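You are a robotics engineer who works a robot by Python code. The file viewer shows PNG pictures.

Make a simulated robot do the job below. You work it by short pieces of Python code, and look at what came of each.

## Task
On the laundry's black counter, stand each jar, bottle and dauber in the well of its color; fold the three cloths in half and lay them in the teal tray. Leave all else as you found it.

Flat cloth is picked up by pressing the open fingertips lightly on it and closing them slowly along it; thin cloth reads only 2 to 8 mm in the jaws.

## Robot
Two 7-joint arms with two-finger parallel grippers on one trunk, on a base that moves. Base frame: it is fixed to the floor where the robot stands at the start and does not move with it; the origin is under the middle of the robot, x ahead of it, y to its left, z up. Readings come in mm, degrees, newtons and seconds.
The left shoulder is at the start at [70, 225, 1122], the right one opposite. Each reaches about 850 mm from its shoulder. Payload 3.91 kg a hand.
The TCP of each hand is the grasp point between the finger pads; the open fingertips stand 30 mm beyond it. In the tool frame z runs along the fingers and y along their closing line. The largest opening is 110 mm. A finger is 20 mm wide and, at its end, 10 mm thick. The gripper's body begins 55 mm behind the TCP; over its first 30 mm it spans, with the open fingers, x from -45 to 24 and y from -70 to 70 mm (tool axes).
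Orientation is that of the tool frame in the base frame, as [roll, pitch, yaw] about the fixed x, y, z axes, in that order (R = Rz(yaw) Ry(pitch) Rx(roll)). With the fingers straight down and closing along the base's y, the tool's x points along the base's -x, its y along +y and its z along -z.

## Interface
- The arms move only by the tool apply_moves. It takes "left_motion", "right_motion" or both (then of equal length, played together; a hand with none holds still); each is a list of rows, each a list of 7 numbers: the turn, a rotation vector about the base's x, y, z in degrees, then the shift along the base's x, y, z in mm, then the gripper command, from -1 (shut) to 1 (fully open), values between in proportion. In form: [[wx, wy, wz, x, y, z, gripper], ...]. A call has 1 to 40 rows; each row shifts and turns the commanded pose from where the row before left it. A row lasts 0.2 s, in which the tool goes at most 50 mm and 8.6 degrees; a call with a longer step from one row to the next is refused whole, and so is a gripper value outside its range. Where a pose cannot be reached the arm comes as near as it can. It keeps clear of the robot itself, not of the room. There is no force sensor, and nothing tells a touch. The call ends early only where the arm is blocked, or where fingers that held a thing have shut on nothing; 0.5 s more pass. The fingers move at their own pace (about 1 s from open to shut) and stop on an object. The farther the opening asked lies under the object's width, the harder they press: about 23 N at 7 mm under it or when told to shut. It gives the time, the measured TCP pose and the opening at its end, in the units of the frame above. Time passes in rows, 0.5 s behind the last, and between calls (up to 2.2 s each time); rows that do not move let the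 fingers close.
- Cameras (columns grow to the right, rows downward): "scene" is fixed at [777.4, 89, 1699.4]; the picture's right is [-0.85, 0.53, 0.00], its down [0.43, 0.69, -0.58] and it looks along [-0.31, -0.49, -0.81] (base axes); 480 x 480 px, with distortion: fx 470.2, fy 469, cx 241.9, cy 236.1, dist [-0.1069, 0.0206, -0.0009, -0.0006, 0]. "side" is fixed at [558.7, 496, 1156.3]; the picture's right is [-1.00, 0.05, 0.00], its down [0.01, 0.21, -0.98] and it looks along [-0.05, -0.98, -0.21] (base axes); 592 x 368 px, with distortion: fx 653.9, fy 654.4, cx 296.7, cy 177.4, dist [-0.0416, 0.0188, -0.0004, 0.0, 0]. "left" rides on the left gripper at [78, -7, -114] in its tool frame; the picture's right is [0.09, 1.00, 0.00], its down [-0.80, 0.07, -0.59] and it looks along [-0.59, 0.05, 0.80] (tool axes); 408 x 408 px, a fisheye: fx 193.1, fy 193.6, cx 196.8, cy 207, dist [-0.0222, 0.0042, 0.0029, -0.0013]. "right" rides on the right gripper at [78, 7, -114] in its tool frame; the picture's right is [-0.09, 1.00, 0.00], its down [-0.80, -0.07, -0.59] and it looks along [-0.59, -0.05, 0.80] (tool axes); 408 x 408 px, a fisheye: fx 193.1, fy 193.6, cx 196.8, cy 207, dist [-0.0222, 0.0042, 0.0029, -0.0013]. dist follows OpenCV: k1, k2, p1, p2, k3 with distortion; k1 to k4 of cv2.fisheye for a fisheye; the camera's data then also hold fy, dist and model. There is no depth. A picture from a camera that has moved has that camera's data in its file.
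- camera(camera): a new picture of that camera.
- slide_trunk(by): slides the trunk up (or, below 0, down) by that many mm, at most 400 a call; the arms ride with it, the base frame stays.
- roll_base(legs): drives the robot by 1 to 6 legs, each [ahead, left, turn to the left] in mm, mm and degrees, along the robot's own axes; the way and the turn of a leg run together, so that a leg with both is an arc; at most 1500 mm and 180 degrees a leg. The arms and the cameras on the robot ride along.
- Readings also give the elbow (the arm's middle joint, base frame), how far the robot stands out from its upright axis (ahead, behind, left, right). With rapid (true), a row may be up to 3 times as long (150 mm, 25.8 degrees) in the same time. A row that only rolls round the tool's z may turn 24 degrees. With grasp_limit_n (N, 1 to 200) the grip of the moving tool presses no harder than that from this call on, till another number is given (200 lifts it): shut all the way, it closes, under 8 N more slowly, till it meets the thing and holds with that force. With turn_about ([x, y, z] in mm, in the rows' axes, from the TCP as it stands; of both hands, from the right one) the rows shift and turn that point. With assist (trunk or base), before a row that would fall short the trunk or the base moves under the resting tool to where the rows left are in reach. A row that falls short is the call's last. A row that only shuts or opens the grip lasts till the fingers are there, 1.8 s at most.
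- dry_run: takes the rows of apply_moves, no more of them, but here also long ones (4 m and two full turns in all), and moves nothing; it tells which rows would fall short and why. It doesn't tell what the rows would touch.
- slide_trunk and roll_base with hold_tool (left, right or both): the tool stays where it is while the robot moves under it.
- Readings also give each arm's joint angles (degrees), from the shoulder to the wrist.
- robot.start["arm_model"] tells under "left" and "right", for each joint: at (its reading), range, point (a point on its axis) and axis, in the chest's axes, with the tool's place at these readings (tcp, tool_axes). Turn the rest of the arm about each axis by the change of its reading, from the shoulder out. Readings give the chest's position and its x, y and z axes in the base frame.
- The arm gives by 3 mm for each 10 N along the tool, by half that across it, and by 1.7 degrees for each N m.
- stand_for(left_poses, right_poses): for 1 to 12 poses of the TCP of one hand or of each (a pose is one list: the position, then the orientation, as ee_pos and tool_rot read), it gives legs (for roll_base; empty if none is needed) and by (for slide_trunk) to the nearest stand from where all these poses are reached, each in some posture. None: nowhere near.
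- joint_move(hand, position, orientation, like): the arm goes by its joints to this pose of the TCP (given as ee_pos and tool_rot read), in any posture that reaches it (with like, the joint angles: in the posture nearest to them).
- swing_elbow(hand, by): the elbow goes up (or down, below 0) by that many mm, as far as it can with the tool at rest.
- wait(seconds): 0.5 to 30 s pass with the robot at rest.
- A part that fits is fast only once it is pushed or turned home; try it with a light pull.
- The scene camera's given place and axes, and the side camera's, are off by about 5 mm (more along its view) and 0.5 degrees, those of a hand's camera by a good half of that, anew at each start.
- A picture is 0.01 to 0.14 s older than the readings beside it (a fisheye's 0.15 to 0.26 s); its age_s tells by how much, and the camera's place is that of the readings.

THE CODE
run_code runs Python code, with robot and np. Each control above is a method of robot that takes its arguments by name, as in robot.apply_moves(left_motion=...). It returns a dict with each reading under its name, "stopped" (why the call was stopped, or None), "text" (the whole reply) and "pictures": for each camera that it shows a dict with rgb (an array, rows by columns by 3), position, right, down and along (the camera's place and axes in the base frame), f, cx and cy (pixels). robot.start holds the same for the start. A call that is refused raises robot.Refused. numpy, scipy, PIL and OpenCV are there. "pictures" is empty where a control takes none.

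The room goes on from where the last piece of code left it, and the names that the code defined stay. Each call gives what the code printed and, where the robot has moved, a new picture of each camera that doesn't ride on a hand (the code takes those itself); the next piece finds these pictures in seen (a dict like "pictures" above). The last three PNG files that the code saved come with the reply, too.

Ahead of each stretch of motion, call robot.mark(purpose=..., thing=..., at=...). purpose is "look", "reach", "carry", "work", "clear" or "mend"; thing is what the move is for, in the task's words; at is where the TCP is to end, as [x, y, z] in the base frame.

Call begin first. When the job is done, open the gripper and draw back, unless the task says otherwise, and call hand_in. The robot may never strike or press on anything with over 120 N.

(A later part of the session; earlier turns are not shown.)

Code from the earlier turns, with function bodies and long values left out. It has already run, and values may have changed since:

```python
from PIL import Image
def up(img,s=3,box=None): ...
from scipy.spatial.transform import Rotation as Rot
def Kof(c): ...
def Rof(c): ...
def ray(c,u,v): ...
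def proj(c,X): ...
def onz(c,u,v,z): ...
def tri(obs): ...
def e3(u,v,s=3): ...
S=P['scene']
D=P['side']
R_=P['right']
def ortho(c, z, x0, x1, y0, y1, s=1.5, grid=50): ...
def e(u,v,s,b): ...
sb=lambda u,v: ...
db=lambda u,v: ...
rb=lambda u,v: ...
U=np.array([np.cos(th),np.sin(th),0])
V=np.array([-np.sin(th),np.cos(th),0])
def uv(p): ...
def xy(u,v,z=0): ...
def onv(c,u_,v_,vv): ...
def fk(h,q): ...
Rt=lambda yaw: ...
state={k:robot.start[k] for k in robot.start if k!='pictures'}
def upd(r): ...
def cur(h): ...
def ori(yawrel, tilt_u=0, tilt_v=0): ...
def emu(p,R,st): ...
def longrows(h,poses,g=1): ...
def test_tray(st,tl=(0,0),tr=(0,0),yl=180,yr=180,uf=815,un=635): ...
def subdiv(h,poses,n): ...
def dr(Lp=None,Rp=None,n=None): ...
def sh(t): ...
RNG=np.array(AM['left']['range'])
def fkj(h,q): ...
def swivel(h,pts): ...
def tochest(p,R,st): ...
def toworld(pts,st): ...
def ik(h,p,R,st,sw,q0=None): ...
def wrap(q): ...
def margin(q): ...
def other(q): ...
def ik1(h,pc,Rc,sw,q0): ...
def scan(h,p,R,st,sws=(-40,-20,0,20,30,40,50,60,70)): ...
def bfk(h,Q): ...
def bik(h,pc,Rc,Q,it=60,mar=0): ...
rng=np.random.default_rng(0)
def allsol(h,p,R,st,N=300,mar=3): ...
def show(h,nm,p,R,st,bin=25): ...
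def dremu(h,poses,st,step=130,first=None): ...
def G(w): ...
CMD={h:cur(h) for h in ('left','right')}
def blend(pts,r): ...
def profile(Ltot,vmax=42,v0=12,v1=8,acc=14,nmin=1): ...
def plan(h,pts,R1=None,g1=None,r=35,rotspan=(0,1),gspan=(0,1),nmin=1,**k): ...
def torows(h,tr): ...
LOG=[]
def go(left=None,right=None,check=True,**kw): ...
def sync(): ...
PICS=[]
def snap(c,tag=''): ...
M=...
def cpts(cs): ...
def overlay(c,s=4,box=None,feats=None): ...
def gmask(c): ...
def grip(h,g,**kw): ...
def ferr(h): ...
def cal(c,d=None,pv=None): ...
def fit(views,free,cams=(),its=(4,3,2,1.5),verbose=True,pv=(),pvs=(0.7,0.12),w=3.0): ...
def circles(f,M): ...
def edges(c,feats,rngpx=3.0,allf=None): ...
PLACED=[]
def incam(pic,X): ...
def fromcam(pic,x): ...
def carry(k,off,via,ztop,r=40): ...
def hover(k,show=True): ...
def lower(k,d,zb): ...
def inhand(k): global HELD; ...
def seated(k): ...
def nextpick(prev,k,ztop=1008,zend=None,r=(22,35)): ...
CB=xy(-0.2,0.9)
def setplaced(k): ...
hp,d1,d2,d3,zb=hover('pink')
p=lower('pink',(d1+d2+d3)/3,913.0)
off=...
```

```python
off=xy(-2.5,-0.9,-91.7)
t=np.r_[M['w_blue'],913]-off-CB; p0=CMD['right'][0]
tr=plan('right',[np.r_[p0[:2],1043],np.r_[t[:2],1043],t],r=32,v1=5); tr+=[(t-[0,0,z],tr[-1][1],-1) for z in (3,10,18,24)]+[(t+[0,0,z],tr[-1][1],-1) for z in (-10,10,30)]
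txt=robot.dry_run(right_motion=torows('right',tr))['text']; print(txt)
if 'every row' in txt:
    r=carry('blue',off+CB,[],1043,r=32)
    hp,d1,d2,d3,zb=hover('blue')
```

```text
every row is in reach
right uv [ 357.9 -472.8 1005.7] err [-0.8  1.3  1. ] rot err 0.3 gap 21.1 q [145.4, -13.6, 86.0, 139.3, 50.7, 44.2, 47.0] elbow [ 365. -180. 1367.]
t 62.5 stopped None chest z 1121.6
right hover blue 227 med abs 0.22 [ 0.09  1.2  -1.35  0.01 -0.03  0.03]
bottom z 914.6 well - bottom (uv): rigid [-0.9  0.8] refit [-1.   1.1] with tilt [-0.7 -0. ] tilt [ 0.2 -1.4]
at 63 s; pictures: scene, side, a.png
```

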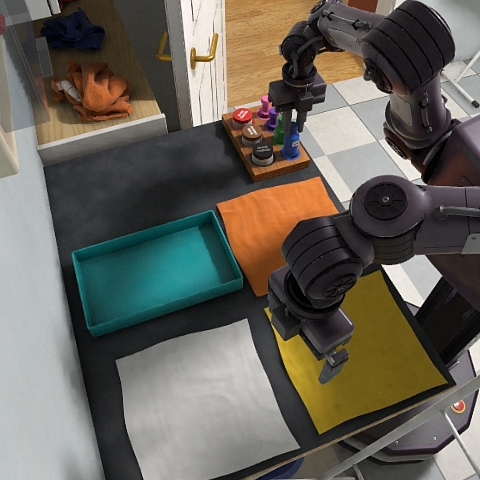

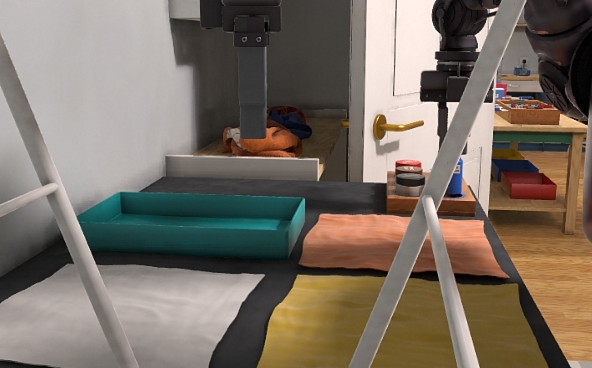

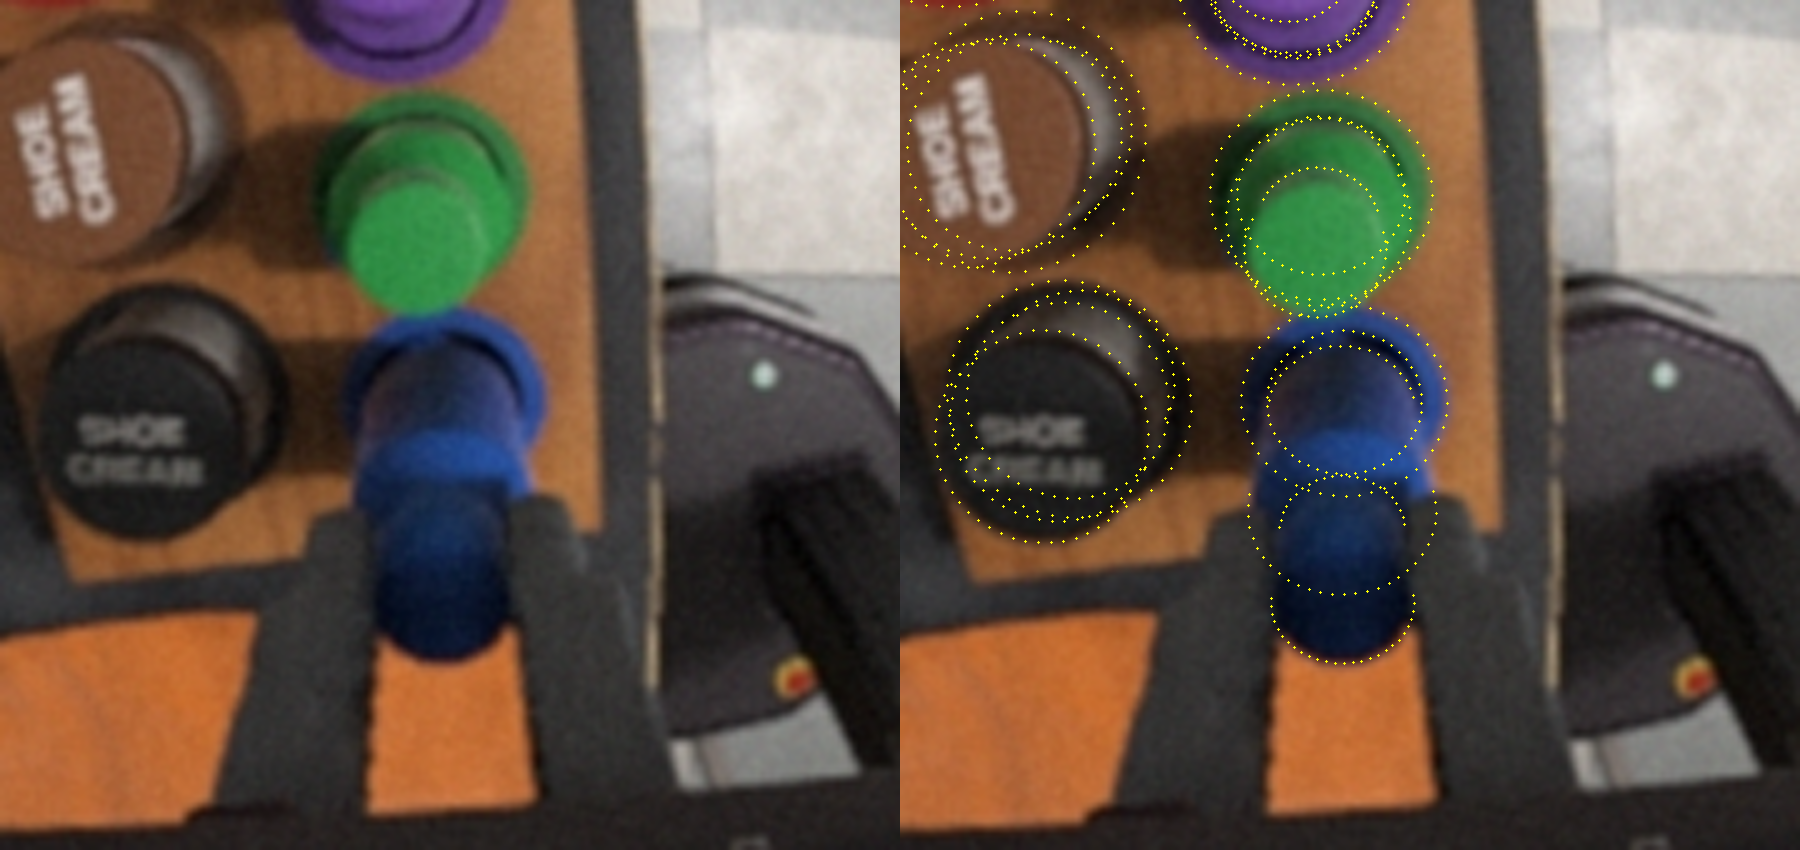

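```python
p=lower('blue',(d1+d2+d3)/3,913.3)
Image.fromarray(up(p['rgb'],4,(110,70,290,240))).save('a.png')
if ferr('right')[2]<3:
    setplaced('blue'); p0,R=CMD['right']
    robot.mark(purpose='clear',thing='blue bottle',at=[float(p0[0]),float(p0[1]),1030.])
    go(right=[(p0,R,G(40))],check=False)
    pl=snap('left','wait'); ps=snap('scene','s2'); pd=snap('side','s2')
    Image.fromarray(up(pl['rgb'],3)).save('b.png')
    Image.fromarray(up(ps['rgb'],3)).save('c.png')
```

```text
right uv [ 357.1 -472.9  982.7] err [-0.8  0.7  1.7] rot err 0.3 gap 21.1 q [144.3, -11.0, 88.5, 140.7, 49.0, 39.4, 45.6] elbow [ 375. -192. 1364.]
t 63.6 stopped None chest z 1121.7
right down blue 186 med abs 0.33 [ 0.18  3.88 -2.94  0.04 -0.05  0.09]
rigid bottom 894.6 refit bottom [893.4] off well [0.1 0.8]
right uv [ 357.9 -472.6  981.6] err [-0.   0.8  0.6] rot err 0.2 gap 40.0 q [144.1, -10.9, 88.8, 140.6, 49.1, 39.2, 45.6] elbow [ 375. -192. 1364.]
t 64.1 stopped None chest z 1121.6
at 64 s; pictures: scene, side, a.png, b.png, c.png
```

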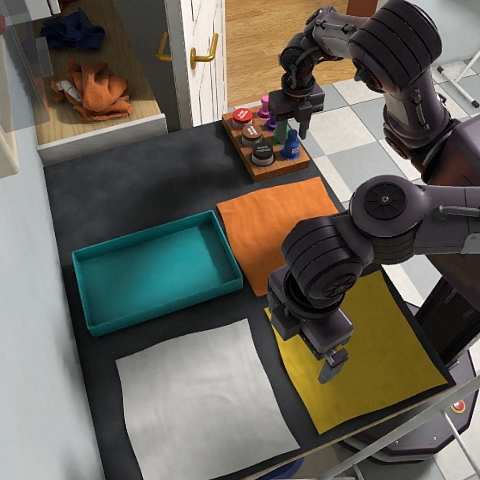

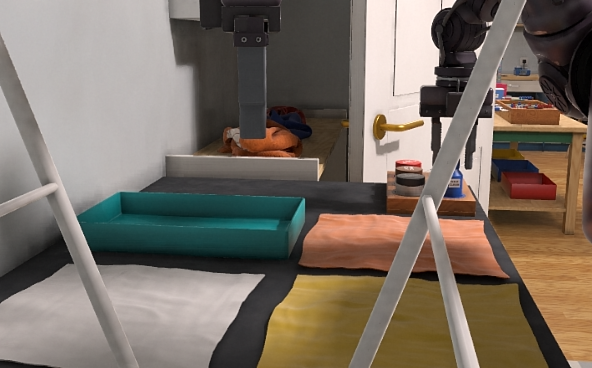

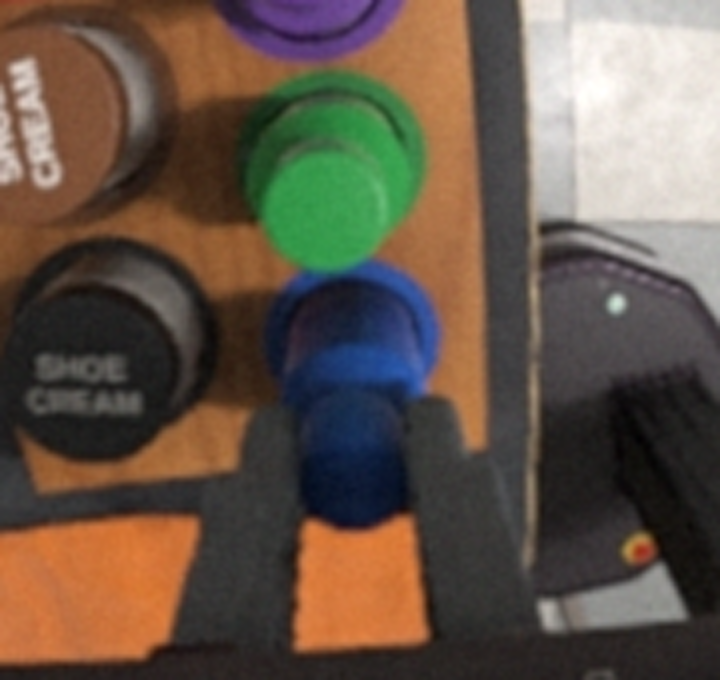

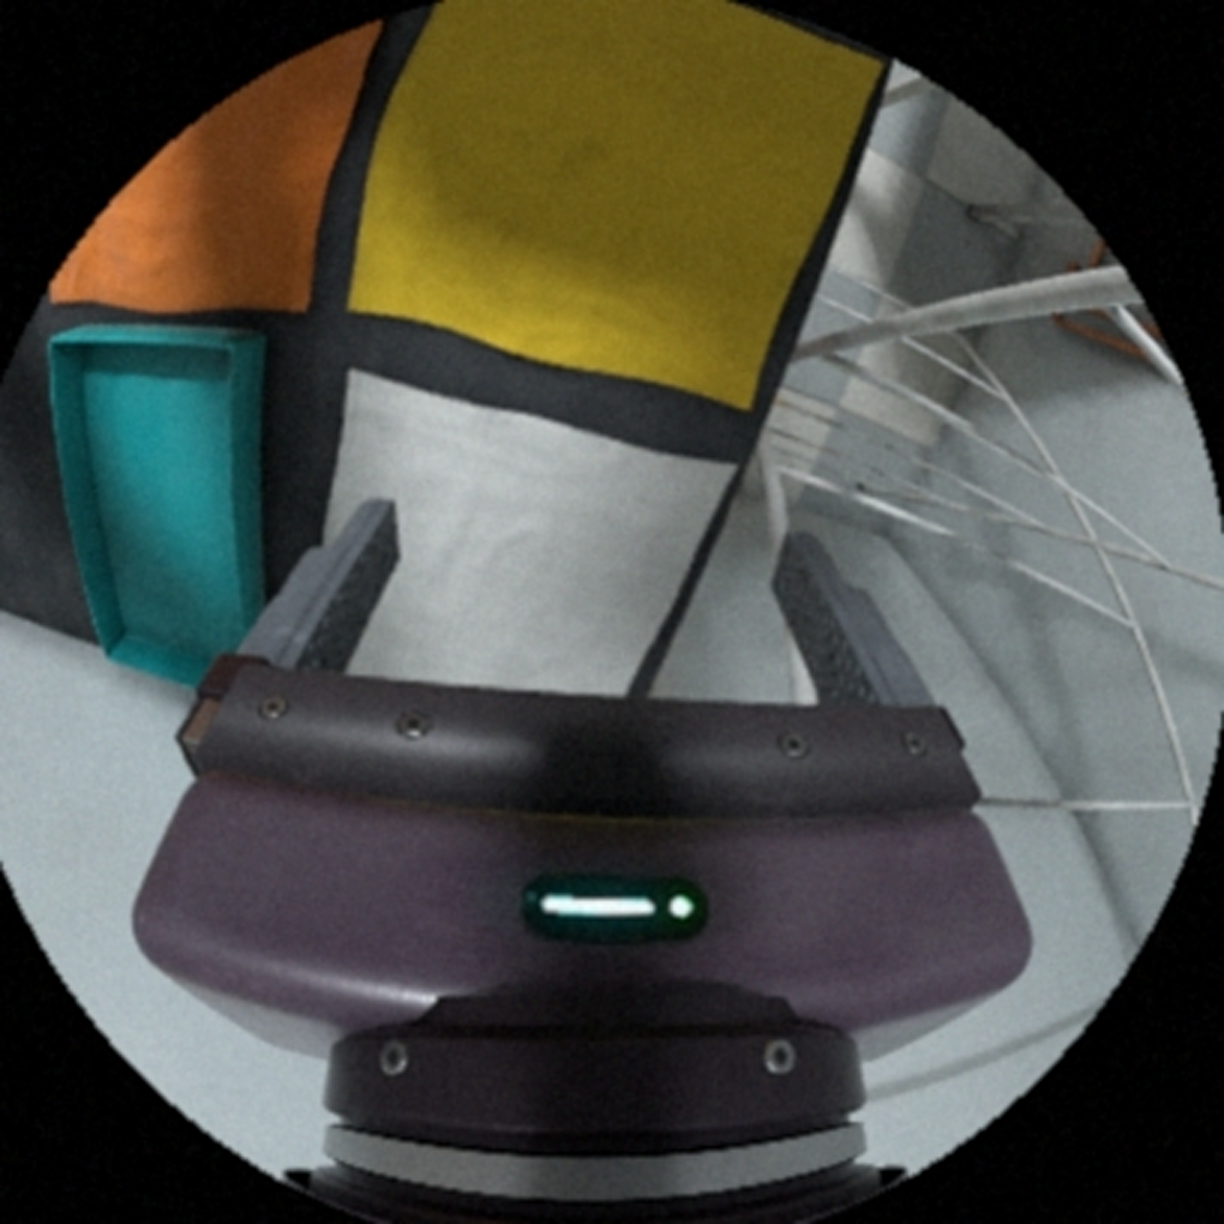

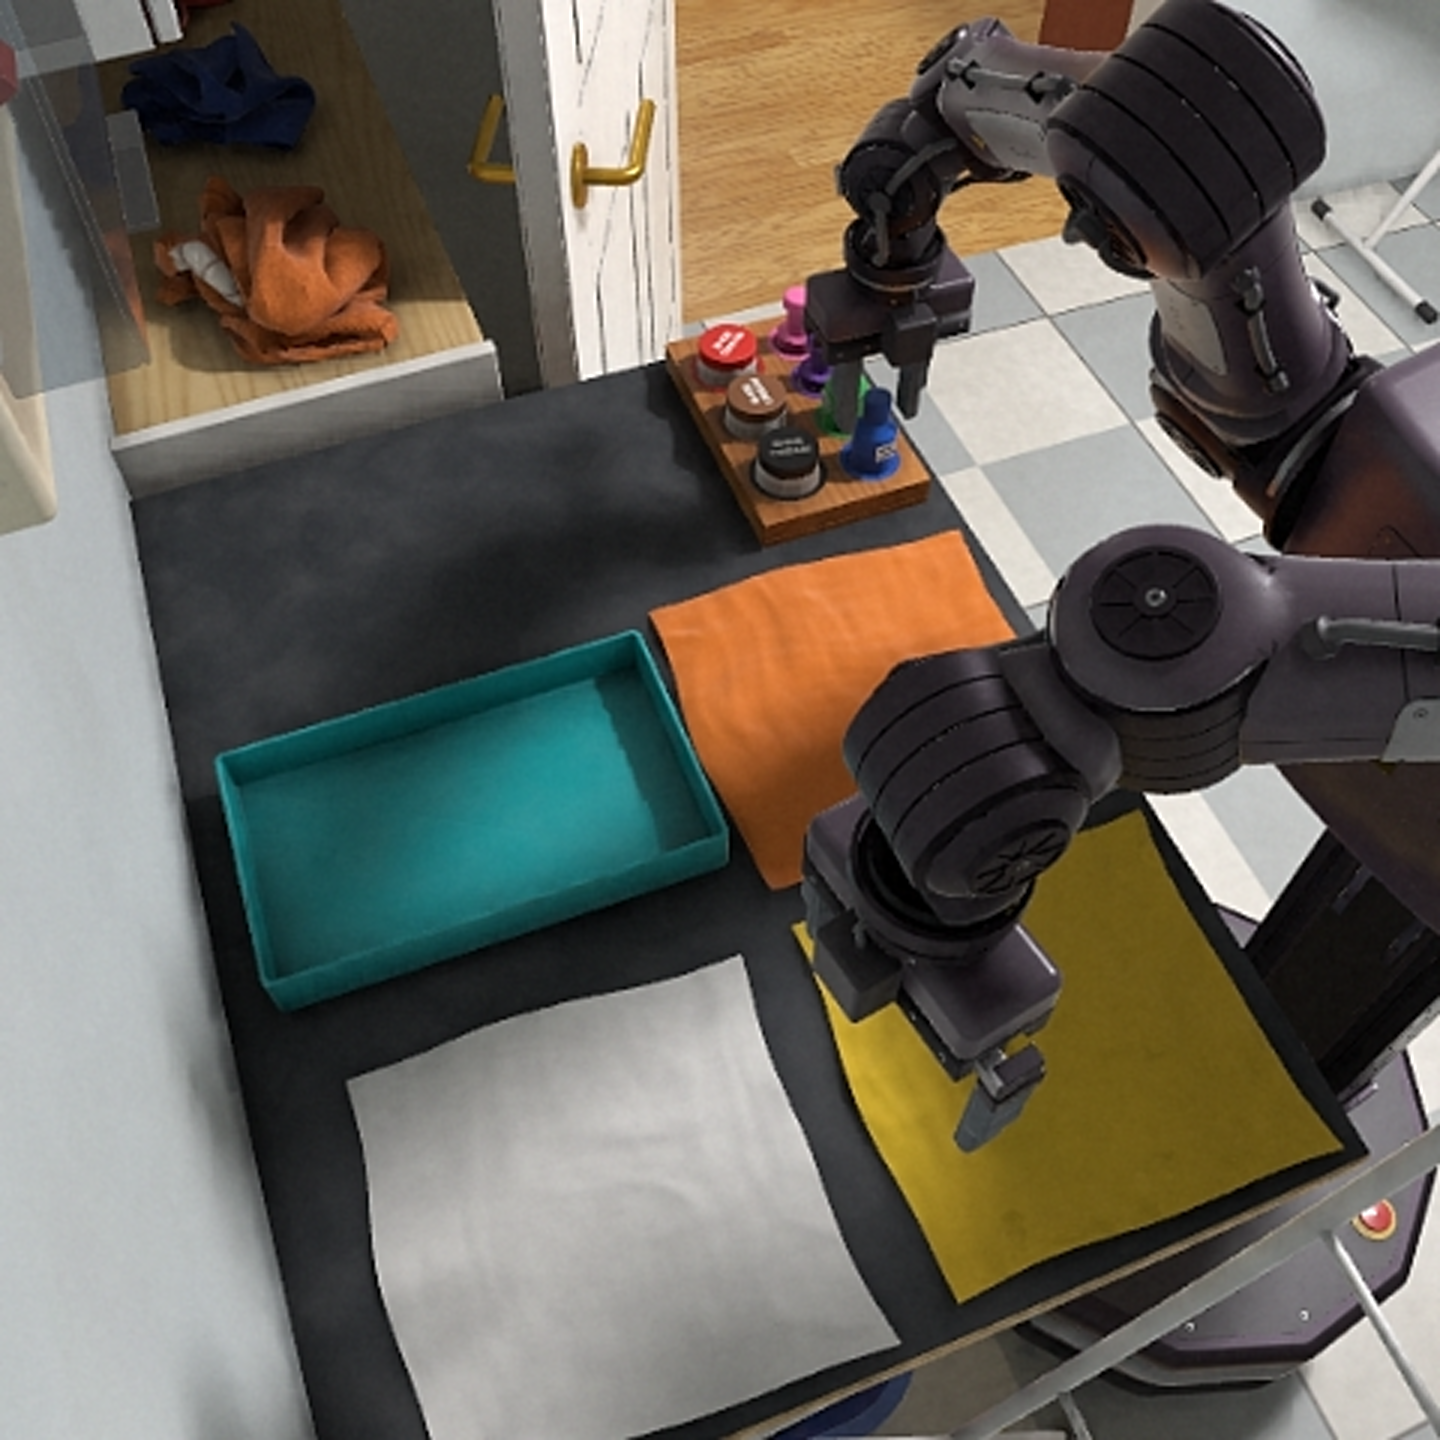

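```python
def jac(h,q):
    p,Rm,pts,axs=fkj(h,q); return np.concatenate([np.cross(axs,p-pts),axs*250],1).T,pts
mid=RNG.mean(1); half=(RNG[:,1]-RNG[:,0])/2
np.set_printoptions(linewidth=200)
prev=None
for h,s in [('right',robot.start)]+LOG+[('left',state)]:
    q=np.array(s[h+'_joint angles'])
    if prev is not None and np.abs(q-prev).max()<1: continue
    prev=q
    J,pts=jac(h,q); n=np.linalg.svd(J)[2][-1]; n*=np.sign(n[0]); x=(q-mid)/half
    print(q.round(0),'sw %.0f'%swivel(h,pts),'n',np.array2string(n,precision=2),' '.join('%.2f'%(n@g/np.linalg.norm(n*g,1)) for g in (q-mid,x/half,x**3/half,x**5/half,x/(1-x*x)**2/half)))
print(state['left_joint angles'],state['left_ee_pos'],state['robot x, y, heading'])
```

```text
[156.   8.  94. 113.  39.  50. 126.] sw -22 n [ 0.44 -0.02  0.3   0.07 -0.76  0.14 -0.34] 0.08 0.01 0.34 0.58 0.68
[143.  -9. 109. 115.  56.  43.  81.] sw -36 n [ 0.47  0.12  0.42  0.08 -0.69  0.21 -0.25] 0.20 -0.06 -0.01 0.04 0.00
[137.  -7. 115. 118.  52.  33.  79.] sw -37 n [ 0.48  0.19  0.41  0.07 -0.68  0.2  -0.24] 0.18 -0.09 -0.02 0.04 -0.02
[142.  15.  94. 108.  52.  40.  56.] sw -33 n [ 0.49 -0.01  0.27  0.09 -0.73  0.23 -0.31] 0.20 -0.02 0.09 0.22 0.21
[139.  17.  96. 108.  51.  37.  55.] sw -33 n [ 0.51  0.01  0.25  0.09 -0.72  0.23 -0.31] 0.19 -0.03 0.09 0.24 0.19
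[135.  -1. 128.  97.  48.  40.  95.] sw -29 n [ 0.34  0.21  0.42  0.1  -0.69  0.22 -0.36] 0.08 -0.15 0.03 0.26 0.42
[144.  -8. 100. 131.  49.  37.  58.] sw -36 n [ 0.55  0.07  0.38  0.05 -0.7   0.15 -0.19] 0.31 0.03 0.22 0.37 0.32
[141.  -5. 102. 132.  49.  32.  58.] sw -36 n [ 0.56  0.09  0.36  0.05 -0.7   0.15 -0.19] 0.29 0.01 0.19 0.35 0.29
[122.  32. 143.  48.  41.  64.  94.] sw -5 n [ 0.17 -0.03  0.19  0.26 -0.71  0.06 -0.6 ] -0.34 -0.48 -0.03 0.50 0.95
[140.   4.  95. 120.  54.  37.  57.] sw -37 n [ 0.53  0.01  0.32  0.07 -0.72  0.2  -0.24] 0.24 -0.01 0.08 0.18 0.16
[138.   6.  98. 120.  52.  34.  56.] sw -37 n [ 0.54  0.04  0.3   0.07 -0.72  0.2  -0.25] 0.23 -0.02 0.11 0.24 0.19
[139.   4. 110. 106.  52.  41.  77.] sw -32 n [ 0.44  0.12  0.37  0.09 -0.71  0.23 -0.32] 0.15 -0.08 0.04 0.19 0.16
[143.  -3.  84. 131.  54.  43.  46.] sw -37 n [ 0.54 -0.1   0.33  0.06 -0.72  0.16 -0.19] 0.32 0.08 0.21 0.36 0.38
[141.  -0.  86. 131.  53.  38.  45.] sw -38 n [ 0.56 -0.07  0.31  0.05 -0.72  0.16 -0.19] 0.32 0.07 0.21 0.36 0.36
[137.  15. 112.  94.  50.  43.  76.] sw -28 n [ 0.4   0.1   0.32  0.12 -0.71  0.24 -0.38] 0.09 -0.11 0.05 0.26 0.19
[142.   9.  84. 122.  54.  39.  45.] sw -36 n [ 0.53 -0.09  0.27  0.07 -0.73  0.2  -0.24] 0.27 0.04 0.13 0.24 0.24
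[140.  11.  86. 122.  53.  36.  44.] sw -37 n [ 0.55 -0.07  0.25  0.07 -0.73  0.2  -0.24] 0.26 0.03 0.13 0.25 0.23
[135.  17. 121.  83.  49.  48.  86.] sw -23 n [ 0.32  0.11  0.34  0.14 -0.71  0.23 -0.44] 0.01 -0.17 0.04 0.32 0.30
[143.  17.  84. 111.  55.  40.  46.] sw -35 n [ 0.51 -0.1   0.24  0.09 -0.73  0.23 -0.29] 0.22 0.01 0.04 0.12 0.17
[141.  19.  86. 112.  54.  37.  46.] sw -36 n [ 0.53 -0.08  0.22  0.09 -0.72  0.23 -0.28] 0.22 0.01 0.06 0.15 0.17
[133.  12. 133.  74.  48.  54. 101.] sw -19 n [ 0.24  0.1   0.35  0.17 -0.71  0.2  -0.49] -0.07 -0.24 0.04 0.38 0.63
[145. -14.  86. 139.  51.  44.  47.] sw -37 n [ 0.56 -0.07  0.4   0.04 -0.69  0.12 -0.15] 0.40 0.14 0.37 0.58 0.72
[144. -11.  88. 141.  49.  39.  46.] sw -37 n [ 0.58 -0.04  0.37  0.04 -0.7   0.11 -0.14] 0.41 0.13 0.38 0.60 0.78
[ 157.   -6. -141.   85.  -31.   70. -171.] sw 8 n [ 0.16 -0.09 -0.28  0.1   0.77  0.07  0.53] -0.26 -0.19 -0.03 -0.07 -0.98
[156.7, -6.2, -140.6, 85.1, -31.3, 70.2, -171.1] [572.2, -88.2, 1107.6] [85.8, -71.4, -0.3]
at 64 s; pictures: none, as the robot has not moved
```

```python
def settle(h,pc,Rc,Q,it=80):
    Q=Q.copy(); lo=RNG[:,0]; hi=RNG[:,1]
    for k in range(it):
        p,Rm,pts,axs=bfk(h,Q)
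        e=np.c_[pc-p,Rot.from_matrix(Rc@Rm.transpose(0,2,1)).as_rotvec()*250]
        J=np.concatenate([np.cross(axs,p[:,None]-pts),axs*250],2).transpose(0,2,1)
        n=np.linalg.svd(J)[2][:,-1]
        x=(Q-mid)/half; g=(n*4*x**3/half).sum(1); hh=(n*n*12*x**2/half**2).sum(1)+2e-4
        dn=-np.clip(g/hh*0.6,-6,6)[:,None]*n*(k<it-4)
        for _ in range(2):
            dq=np.degrees(np.einsum('nji,nj->ni',J,np.linalg.solve(J@J.transpose(0,2,1)+np.eye(6)*30,e[...,None])[...,0]))
            blk=((Q<=lo+1e-6)&(dq<0))|((Q>=hi-1e-6)&(dq>0)); J=J*(~blk)[:,None,:]
        s=np.maximum(1,np.abs(dq).max(1)/20)[:,None]
        Q=np.clip(Q+dq/s+dn,lo,hi)
    return Q,np.linalg.norm(e,axis=1),pts
def minima(h,p,R,st,N=120):
    pc,Rc=tochest(p,R,st)
    Q,e,pts=bik(h,pc,Rc,rng.uniform(RNG[:,0],RNG[:,1],(N,7)),it=40,mar=2); Q=Q[e<2]
    if not len(Q): return []
    Q,e,pts=settle(h,pc,Rc,Q,60); out=[]
    for q,ee,pt in zip(Q,e,pts):
        if ee<1.5 and not any(np.abs(q-o[0]).max()<12 for o in out): out.append((q,(((q-mid)/half)**4).sum(),swivel(h,pt),toworld(pt,st)))
    return sorted(out,key=lambda o:o[1])
def showm(h,nm,p,R,st):
    print(h,nm)
    for q,H,sw,pt in minima(h,p,R,st): print('    ',q.round(0),'H %.2f m%.0f sw %.0f'%(H,margin(q),sw),'elbow',uv(pt[3]).round(0))
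for st in [(220,-170,-25,250),(220,-170,-25,80)]:
    print('=====',st)
    for yl in (180,):
        showm('left','tray lo',xy(815,-335,920),ori(yl,-15),st); showm('left','tray hi',xy(815,-215,1050),ori(yl,-15),st)
    for yr in (180,0):
        showm('right','tray lo %d'%yr,xy(635,-335,920),ori(yr,-15),st); showm('right','tray hi %d'%yr,xy(635,-215,1050),ori(yr,-15),st)
```

```text
===== (220, -170, -25, 250)
left tray lo
     [ 32.   3. -26.  62. -28. -79.  75.] H 0.50 m26 sw 158 elbow [ 541.  -63. 1128.]
left tray hi
     [  21.   10.  -17.   97.   22. -104.   18.] H 0.83 m11 sw 166 elbow [ 509.   -7. 1101.]
     [  90.   38. -103.   89.  -74.  -14.  165.] H 1.71 m7 sw 71 elbow [ 675.   54. 1369.]
right tray lo 180
     [  8.   1. -34.  92. -28. -82.  38.] H 0.56 m24 sw 171 elbow [ 245. -426. 1078.]
     [ 52.  16. -80.  85. -68. -44. 118.] H 0.86 m16 sw 108 elbow [ 375. -559. 1196.]
right tray hi 180
     [  19.   -8.  -58.   98.   18. -103.   17.] H 1.15 m12 sw 168 elbow [ 310. -397. 1098.]
     [  92.   -7. -104.   91.  -71.  -13.  162.] H 2.01 m10 sw 69 elbow [ 479. -478. 1377.]
right tray lo 0
     [ 65.  15. -97.  86. -62. -33. -51.] H 0.60 m22 sw 90 elbow [ 406. -568. 1247.]
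     [  16.    4.  -36.   88.  -56.  -79. -113.] H 0.84 m27 sw 162 elbow [ 273. -451. 1088.]
     [  5.  -9. -40.  89.  48. -80. 146.] H 1.38 m14 sw -173 elbow [ 248. -368. 1080.]
right tray hi 0
     [  98.   -9. -110.   92.  -65.   -7.  -14.] H 1.18 m14 sw 60 elbow [ 480. -467. 1409.]
     [  13.  -13.  -46.   98.  -21. -103. -138.] H 1.70 m10 sw 177 elbow [ 294. -365. 1094.]
     [  29.   -7.  -70.   94.   56. -107.  172.] H 2.45 m0 sw 158 elbow [ 347. -417. 1117.]
===== (220, -170, -25, 80)
left tray lo
     [  36.    1.  -28.   81.   20. -105.   30.] H 0.98 m10 sw 166 elbow [551. -83. 971.]
     [  95.   15. -104.   69.  -77.   -5.  169.] H 1.99 m3 sw 63 elbow [ 670.  -64. 1224.]
     [ 114.    5. -140.   77.  -50.   19. -172.] H 2.23 m0 sw 29 elbow [ 636. -103. 1313.]
left tray hi
     [ 124.   34. -119.   94.  -77.   12.  171.] H 2.27 m1 sw 55 elbow [ 643.   52. 1336.]
     [-54. 147.  57.  94. -74.  14. 172.] H 3.29 m0 sw 52 elbow [ 638.   49. 1347.]
right tray lo 180
     [  20.    0.  -45.  109.   26. -111.   -4.] H 1.23 m4 sw 167 elbow [ 298. -440.  925.]
     [ 101.   14. -107.  104.  -67.   -6.  155.] H 1.52 m17 sw 64 elbow [ 430. -574. 1254.]
right tray hi 180
     [ 124.   -5. -101.   97.  -68.   17.  171.] H 2.17 m1 sw 47 elbow [ 433. -465. 1366.]
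     [ 148.  -13. -121.  102.  -33.   31. -172.] H 2.56 m0 sw 17 elbow [ 369. -394. 1443.]
right tray lo 0
     [ 106.   12. -112.  105.  -62.   -3.  -23.] H 0.84 m22 sw 58 elbow [ 430. -564. 1278.]
     [  26.    4.  -53.  107.   46. -113.  166.] H 2.18 m2 sw 159 elbow [ 318. -469.  939.]
     [  11.  -10.  -30.  110.  -14. -110. -161.] H 2.22 m5 sw -178 elbow [ 282. -376.  918.]
right tray hi 0
     [ 129.   -6. -106.   99.  -61.   21.   -6.] H 1.17 m17 sw 40 elbow [ 420. -453. 1387.]
at 64 s; pictures: none, as the robot has not moved
```

```python
plc=cal(pl)
for px in [(1100,803),(1190,803),(1000,803),(1130,625),(1020,566)]:
    d=ray(plc,*e3(*px)); o=plc['position']; t=(686+0.33*(o[2]-1057)-o@U)/(d@U-0.33*d[2]); print(px,uv(o+t*d))
for px in [(1110,305),(1170,370),(1130,280)]:
    d=ray(plc,*e3(*px)); o=plc['position']; t=(430-0.37*(o[2]-1057)-o@U)/(d@U+0.37*d[2]); print('near wing',px,uv(o+t*d))
Sc=cal(S)
for z in (250,300): print('bucket',[uv(onz(Sc,*e3(*p),z)) for p in [(910,1380),(880,1420),(830,1440)]])
CL={'white':[(742,955),(347,1081),(901,1343)],'yellow':[(793,928),(1141,811),(1343,1149),(959,1303)],'orange':[(650,611),(958,531),(1114,785),(774,890)]}
for k,v in CL.items(): print(k,[uv(onz(Sc,*e3(*p),883.5))[:2] for p in v])
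print('tray',[tri([(cal(c_),u_,v_) for c_,u_,v_ in pts[k]])[0] @ np.array([U,V,[0,0,1]]).T for k in ('tray1','tray2','tray3')], uv(onz(Sc,*e3(272,987),920)))
print('wall',[uv(onz(Sc,*e3(*p),882)) for p in [(133,500),(190,830),(240,1100),(315,1430)]])
def selfmotion(h,p,R,st,q0,direction,n=120):
    pc,Rc=tochest(p,R,st); q=settle(h,pc,Rc,np.array([q0],float),40)[0][0]; out=[]; prev=None
    for i in range(n):
        J,pts=jac(h,q); nv=np.linalg.svd(J)[2][-1]
        if prev is None:
            nv*=np.sign(direction*(swivel(h,fkj(h,q+nv)[2])-swivel(h,pts)))
        elif nv@prev<0: nv=-nv
        prev=nv; out.append((swivel(h,pts),q.copy(),toworld(pts,st)))
        q=q+nv*5
        for _ in range(3):
            a_,b_,_,_=fkj(h,q); J,_=jac(h,q); q=q+np.degrees(np.linalg.pinv(J)@np.r_[pc-a_,Rot.from_matrix(Rc@b_.T).as_rotvec()*250])
        if margin(q)<-6: break
    return out
def psm(o,k=6):
    for sw,q,pt in o[::k]+[o[-1]]: print('   sw %4.0f'%sw,q.round(0),'H %.2f m%.0f'%((((q-mid)/half)**4).sum(),margin(q)),'elbow',uv(pt[3]).round(0))
qR=state['right_joint angles']; qL=state['left_joint angles']
for st,p in [((100,-55,10.6,300),(420,-520,1020)),((100,-55,10.6,300),(500,-450,1020))]:
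    print('right',st,p); psm(selfmotion('right',xy(*p),ori(270),st,qR,-1,80))
```

```text
(1100, 803) [ 685.   485.9 1054. ]
(1190, 803) [ 684.2  767.7 1051.7]
(1000, 803) [ 686.2  326.4 1057.6]
(1130, 625) [604.7 771.4 810.7]
(1020, 566) [605.5 483.7 813.2]
near wing (1110, 305) [ 430.6  178.5 1055.5]
near wing (1170, 370) [ 430.2  230.3 1056.4]
near wing (1130, 280) [ 423.9  165.  1073.4]
bucket [array([493.9,  80.1, 250. ]), array([535.3, 103. , 250. ]), array([586.2, 102.4, 250. ])]
bucket [array([502.5,  85.4, 300. ]), array([542.5, 107.5, 300. ]), array([591.7, 106.9, 300. ])]
white [array([ 597.9, -121. ]), array([ 850.3, -124.9]), array([600.2, 127.9])]
yellow [array([ 560.8, -127.2]), array([ 307.2, -124.6]), array([310.3, 125.8]), array([561.5, 120. ])]
orange [array([ 562.1, -405.3]), array([ 312. , -398.2]), array([ 314.2, -149.5]), array([ 562.1, -156.8])]
Traceback (most recent call last):
  File "code39", line 11, in <module>
    print('tray',[tri([(cal(c_),u_,v_) for c_,u_,v_ in pts[k]])[0] @ np.array([U,V,[0,0,1]]).T for k in ('tray1','tray2','tray3')], uv(onz(Sc,*e3(272,987),920)))
                                                       ~~~^^^
IndexError: only integers, slices (`:`), ellipsis (`...`), numpy.newaxis (`None`) and integer or boolean arrays are valid indices
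at 64 s; pictures: none, as the robot has not moved
```

```python
pts_tray={'1':[(S,*e3(217,759)),(D,*e3(359,576))],'2':[(S,*e3(638,631)),(D,*e3(914,593))],'3':[(S,*e3(727,829)),(D,*e3(864,690))]}
print('tray',[uv(tri([(cal(c_),u_,v_) for c_,u_,v_ in v])[0]) for v in pts_tray.values()], uv(onz(Sc,*e3(272,987),920)))
print('wall',[uv(onz(Sc,*e3(*p),882)) for p in [(133,500),(190,830),(240,1100),(315,1430)]])
def gam(im,g=0.6): return (255*(im/255.)**g).astype(np.uint8)
Image.fromarray(gam(up(ps['rgb'],8,(220,400,420,480)))).save('a.png')
Image.fromarray(gam(np.hstack([up(R_['rgb'],6,(250,110,408,230)),up(PICS[4]['rgb'],6,(250,60,408,180))]))).save('b.png')
def selfmotion(h,p,R,st,q0,direction,n=120):
    pc,Rc=tochest(p,R,st); q=settle(h,pc,Rc,np.array([q0],float),40)[0][0]; out=[]; prev=None
    for i in range(n):
        J,pts=jac(h,q); nv=np.linalg.svd(J)[2][-1]
        if prev is None:
            nv*=np.sign(direction*(swivel(h,fkj(h,q+nv)[2])-swivel(h,pts)))
        elif nv@prev<0: nv=-nv
        prev=nv; out.append((swivel(h,pts),q.copy(),toworld(pts,st)))
        q=q+nv*5
        for _ in range(3):
            a_,b_,_,_=fkj(h,q); J,_=jac(h,q); q=q+np.degrees(np.linalg.pinv(J)@np.r_[pc-a_,Rot.from_matrix(Rc@b_.T).as_rotvec()*250])
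        if margin(q)<-6: break
    return out
def psm(o,k=6):
    for sw,q,pt in o[::k]+[o[-1]]: print('   sw %4.0f'%sw,q.round(0),'H %.2f m%.0f'%((((q-mid)/half)**4).sum(),margin(q)),'elbow',uv(pt[3]).round(0))
qR=state['right_joint angles']; qL=state['left_joint angles']
for st,p in [((100,-55,10.6,300),(420,-520,1020)),((100,-55,10.6,300),(500,-450,1020))]:
    print('right',st,p); psm(selfmotion('right',xy(*p),ori(270),st,qR,-1,80))
```

```text
tray [array([ 880.2, -358.3,  920. ]), array([ 583.9, -362. ,  920.7]), array([ 581.9, -190.5,  919.9])] [ 875.6 -181.9  920. ]
wall [array([ 915. , -663.1,  882. ]), array([ 914.1, -335.6,  882. ]), array([ 914.4, -135.5,  882. ]), array([910.7,  61.6, 882. ])]
right (100, -55, 10.6, 300) (420, -520, 1020)
   sw  -44 [106.  21. 127. 112.  45.  -0.  63.] H 0.85 m20 elbow [ 495. -334. 1488.]
   sw  -64 [ 91.  11. 119. 110.  63.  -9.  72.] H 0.98 m21 elbow [ 510. -283. 1417.]
   sw  -85 [ 74.   4. 107. 107.  79. -19.  79.] H 1.40 m5 elbow [ 498. -250. 1337.]
   sw  -95 [ 66.   2. 101. 106.  87. -26.  81.] H 1.74 m-3 elbow [ 483. -242. 1298.]
right (100, -55, 10.6, 300) (500, -450, 1020)
   sw  -41 [106.   6. 134. 110.  43.   2.  81.] H 1.10 m13 elbow [ 502. -255. 1494.]
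   sw  -61 [ 93.  -4. 121. 108.  60.  -6.  90.] H 1.23 m19 elbow [ 504. -203. 1429.]
   sw  -80 [ 78. -11. 106. 105.  76. -16.  97.] H 1.61 m8 elbow [ 489. -173. 1356.]
   sw  -96 [ 65. -13.  92. 103.  88. -26. 101.] H 2.11 m-4 elbow [ 465. -167. 1296.]
at 64 s; pictures: a.png, b.png
```

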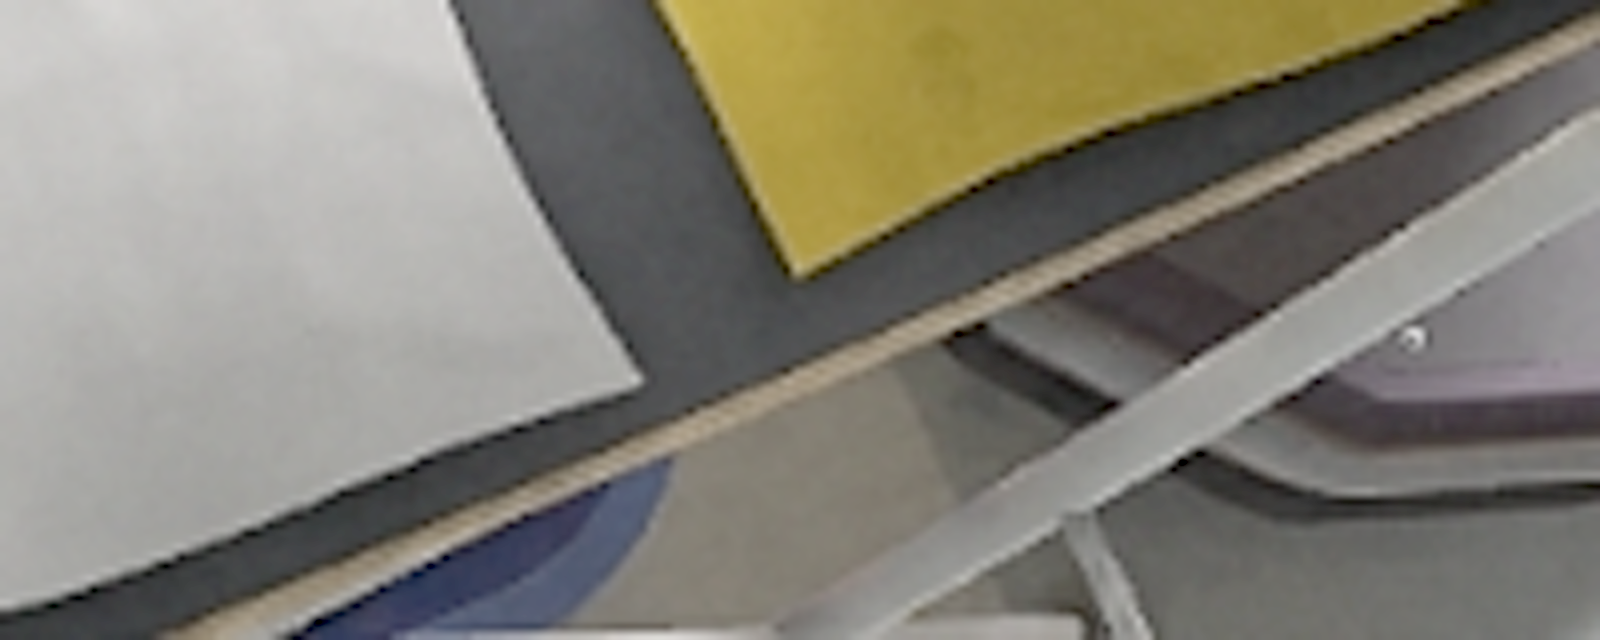

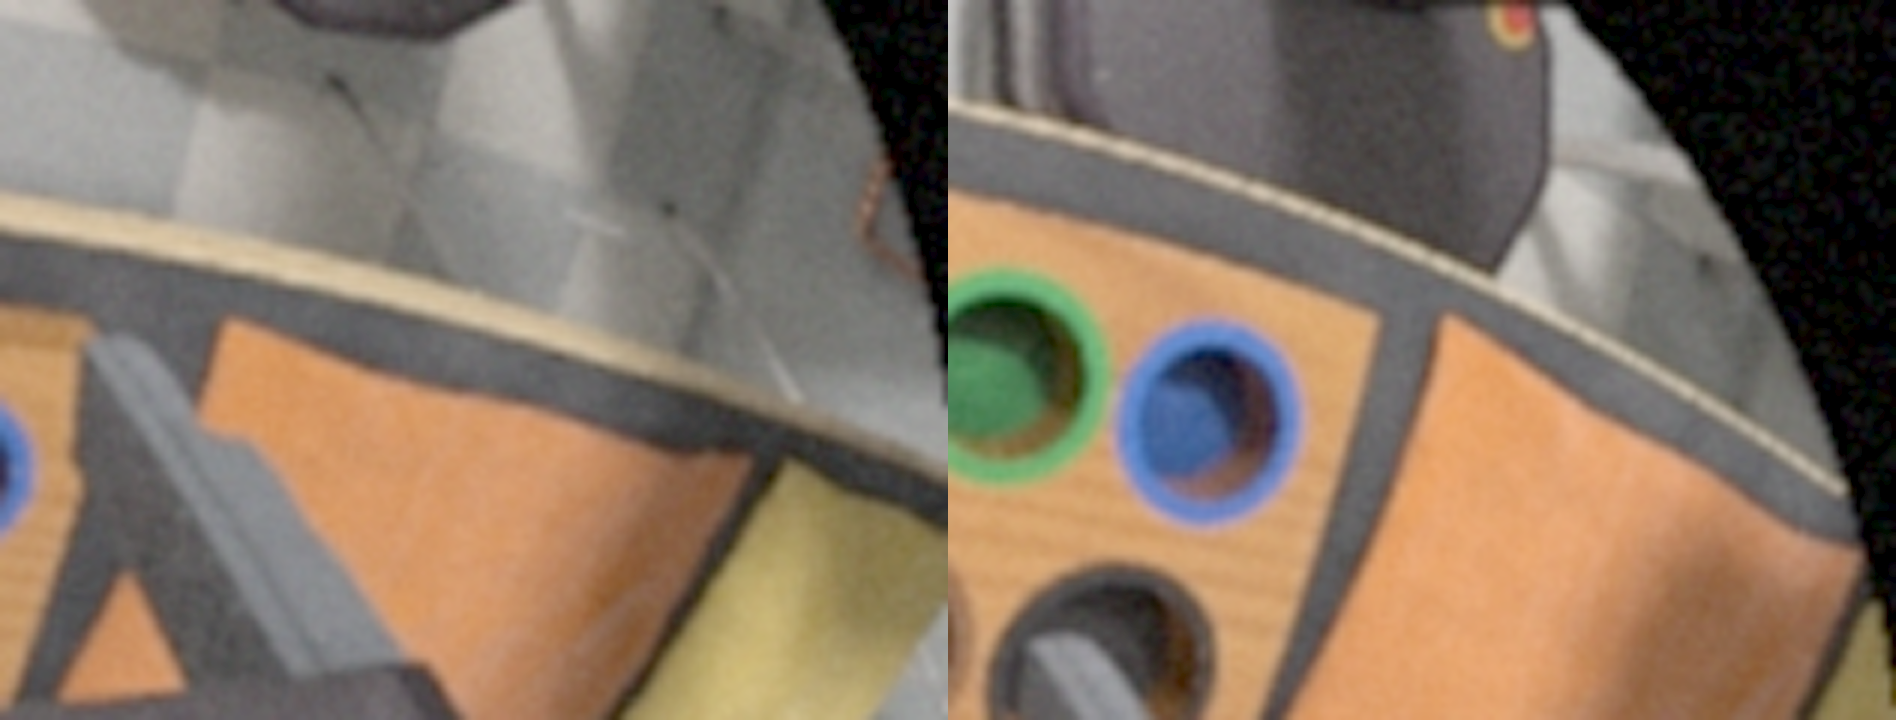

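```python
def lean(yaw,ang,az):
    # fingers point away toward azimuth az (counter axes) by ang
    a=np.radians(az); return ori(yaw,-ang*np.cos(a),-ang*np.sin(a))
def wristpose(w,R): return w+R.apply([0,0,190.])
st=(150,-220,-10,300)
shR=xy(180,-454,1422); shL=xy(258,-11,1422)
for az in (-10,-40):
  for dist,wz in ((380,1180),(480,1200),(420,1300)):
    for ang in (0,20,40,60):
        R=lean(270,ang,az); w=shR+xy(dist*np.cos(np.radians(az)),dist*np.sin(np.radians(az)),0); w[2]=wz
        pc,Rc=tochest(wristpose(w,R),R,st)
        q=bik('right',pc,Rc,np.array([[110,15,120,100,45,0,60.]]),30)[0]
        q,e_,pt=settle('right',pc,Rc,q,150); print('R',az,dist,wz,ang,q[0].round(0),'sw %.0f'%swivel('right',pt[0]),'e %.0f'%e_[0])
for yaw,q7 in ((270,-90),(0,0),(90,90)):
  for az in (-40,):
   for dist,wz in ((380,1180),(480,1200)):
    for ang in (0,20,40):
        R=lean(yaw,ang,az); w=shL+xy(dist*np.cos(np.radians(az)),dist*np.sin(np.radians(az)),0); w[2]=wz
        pc,Rc=tochest(wristpose(w,R),R,st)
        q=bik('left',pc,Rc,np.array([[110,15,-120,100,-45,0,q7]],float),30)[0]
        q,e_,pt=settle('left',pc,Rc,q,150); print('L',yaw,az,dist,wz,ang,q[0].round(0),'sw %.0f'%swivel('left',pt[0]),'e %.0f'%e_[0])
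```

```text
R -10 380 1180 0 [103. -23. 147.  95.  42.   8. 101.] sw -35 e 26
R -10 380 1180 20 [103. -23. 147.  96.  36. -11.  99.] sw -36 e 32
R -10 380 1180 40 [104. -23. 147.  97.  31. -31.  99.] sw -38 e 39
R -10 380 1180 60 [104. -23. 147.  97.  25. -51. 100.] sw -39 e 46
R -10 480 1200 0 [102. -21. 147.  77.  40.  21. 110.] sw -32 e 0
R -10 480 1200 20 [102. -23. 147.  79.  30.   3. 109.] sw -34 e 0
R -10 480 1200 40 [102. -23. 147.  79.  21. -15. 110.] sw -36 e 8
R -10 480 1200 60 [101. -23. 147.  78.  11. -33. 113.] sw -39 e 18
R -10 420 1300 0 [120. -23. 147.  97.  48.  23. 102.] sw -33 e 25
R -10 420 1300 20 [121. -23. 147.  98.  42.   4.  99.] sw -34 e 31
R -10 420 1300 40 [121. -23. 147.  99.  37. -16.  97.] sw -35 e 37
R -10 420 1300 60 [122. -23. 147. 100.  32. -36.  96.] sw -36 e 43
R -40 380 1180 0 [101.  -3. 138.  99.  42.   4.  77.] sw -41 e 0
R -40 380 1180 20 [100.  -6. 137. 100.  33. -14.  80.] sw -45 e 0
R -40 380 1180 40 [102.  -5. 142. 101.  18. -31.  83.] sw -42 e 0
R -40 380 1180 60 [103.  -4. 147. 101.  -3. -47.  93.] sw -41 e 0
R -40 480 1200 0 [ 96.   3. 131.  75.  51.  15.  88.] sw -43 e 0
R -40 480 1200 20 [ 91.  -3. 122.  76.  45.  -6.  95.] sw -56 e 0
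R -40 480 1200 40 [ 90.  -6. 122.  79.  29. -22. 100.] sw -60 e 0
R -40 480 1200 60 [ 94.  -5. 131.  81.   6. -33. 102.] sw -55 e 0
R -40 420 1300 0 [118.  -3. 133. 102.  45.  20.  74.] sw -36 e 0
R -40 420 1300 20 [116.  -7. 131. 102.  40.   0.  76.] sw -41 e 0
R -40 420 1300 40 [116.  -9. 131. 103.  30. -18.  79.] sw -43 e 0
R -40 420 1300 60 [119.  -7. 137. 104.  14. -35.  81.] sw -39 e 0
L 270 -40 380 1180 0 [  85.   15. -117.   96.  -62.   -7.  -90.] sw 65 e 0
L 270 -40 380 1180 20 [  72.   23. -101.   97.  -56.  -31. -105.] sw 84 e 0
L 270 -40 380 1180 40 [  66.   29.  -97.  100.  -32.  -43. -126.] sw 94 e 0
L 270 -40 480 1200 0 [  87.    2. -117.   72.  -64.    5.  -98.] sw 58 e 0
L 270 -40 480 1200 20 [  77.    9. -101.   74.  -57.  -20. -110.] sw 79 e 0
L 270 -40 480 1200 40 [  72.   14.  -96.   78.  -36.  -32. -124.] sw 89 e 0
L 0 -40 380 1180 0 [  84.   15. -115.   95.  -64.   -8.   -1.] sw 67 e 0
L 0 -40 380 1180 20 [ 66.  24. -94.  96. -60. -35. -19.] sw 92 e 0
L 0 -40 380 1180 40 [ 39.  28. -67. 100. -32. -52. -63.] sw 123 e 0
L 0 -40 480 1200 0 [  85.    2. -114.   71.  -66.    3.  -10.] sw 61 e 0
L 0 -40 480 1200 20 [ 70.  10. -90.  72. -61. -27. -27.] sw 90 e 0
L 0 -40 480 1200 40 [ 52.  14. -69.  78. -37. -45. -60.] sw 118 e 0
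L 90 -40 380 1180 0 [  82.   16. -114.   95.  -65.   -9.   89.] sw 69 e 0
L 90 -40 380 1180 20 [ 64.  25. -92.  96. -61. -36.  70.] sw 94 e 0
L 90 -40 380 1180 40 [ 32.  26. -61. 100. -30. -54.  19.] sw 130 e 0
L 90 -40 480 1200 0 [  84.    3. -112.   70.  -67.    2.   79.] sw 63 e 0
L 90 -40 480 1200 20 [ 68.  10. -87.  72. -62. -29.  62.] sw 92 e 0
L 90 -40 480 1200 40 [ 48.  13. -64.  78. -36. -47.  24.] sw 124 e 0
at 64 s; pictures: none, as the robot has not moved
```

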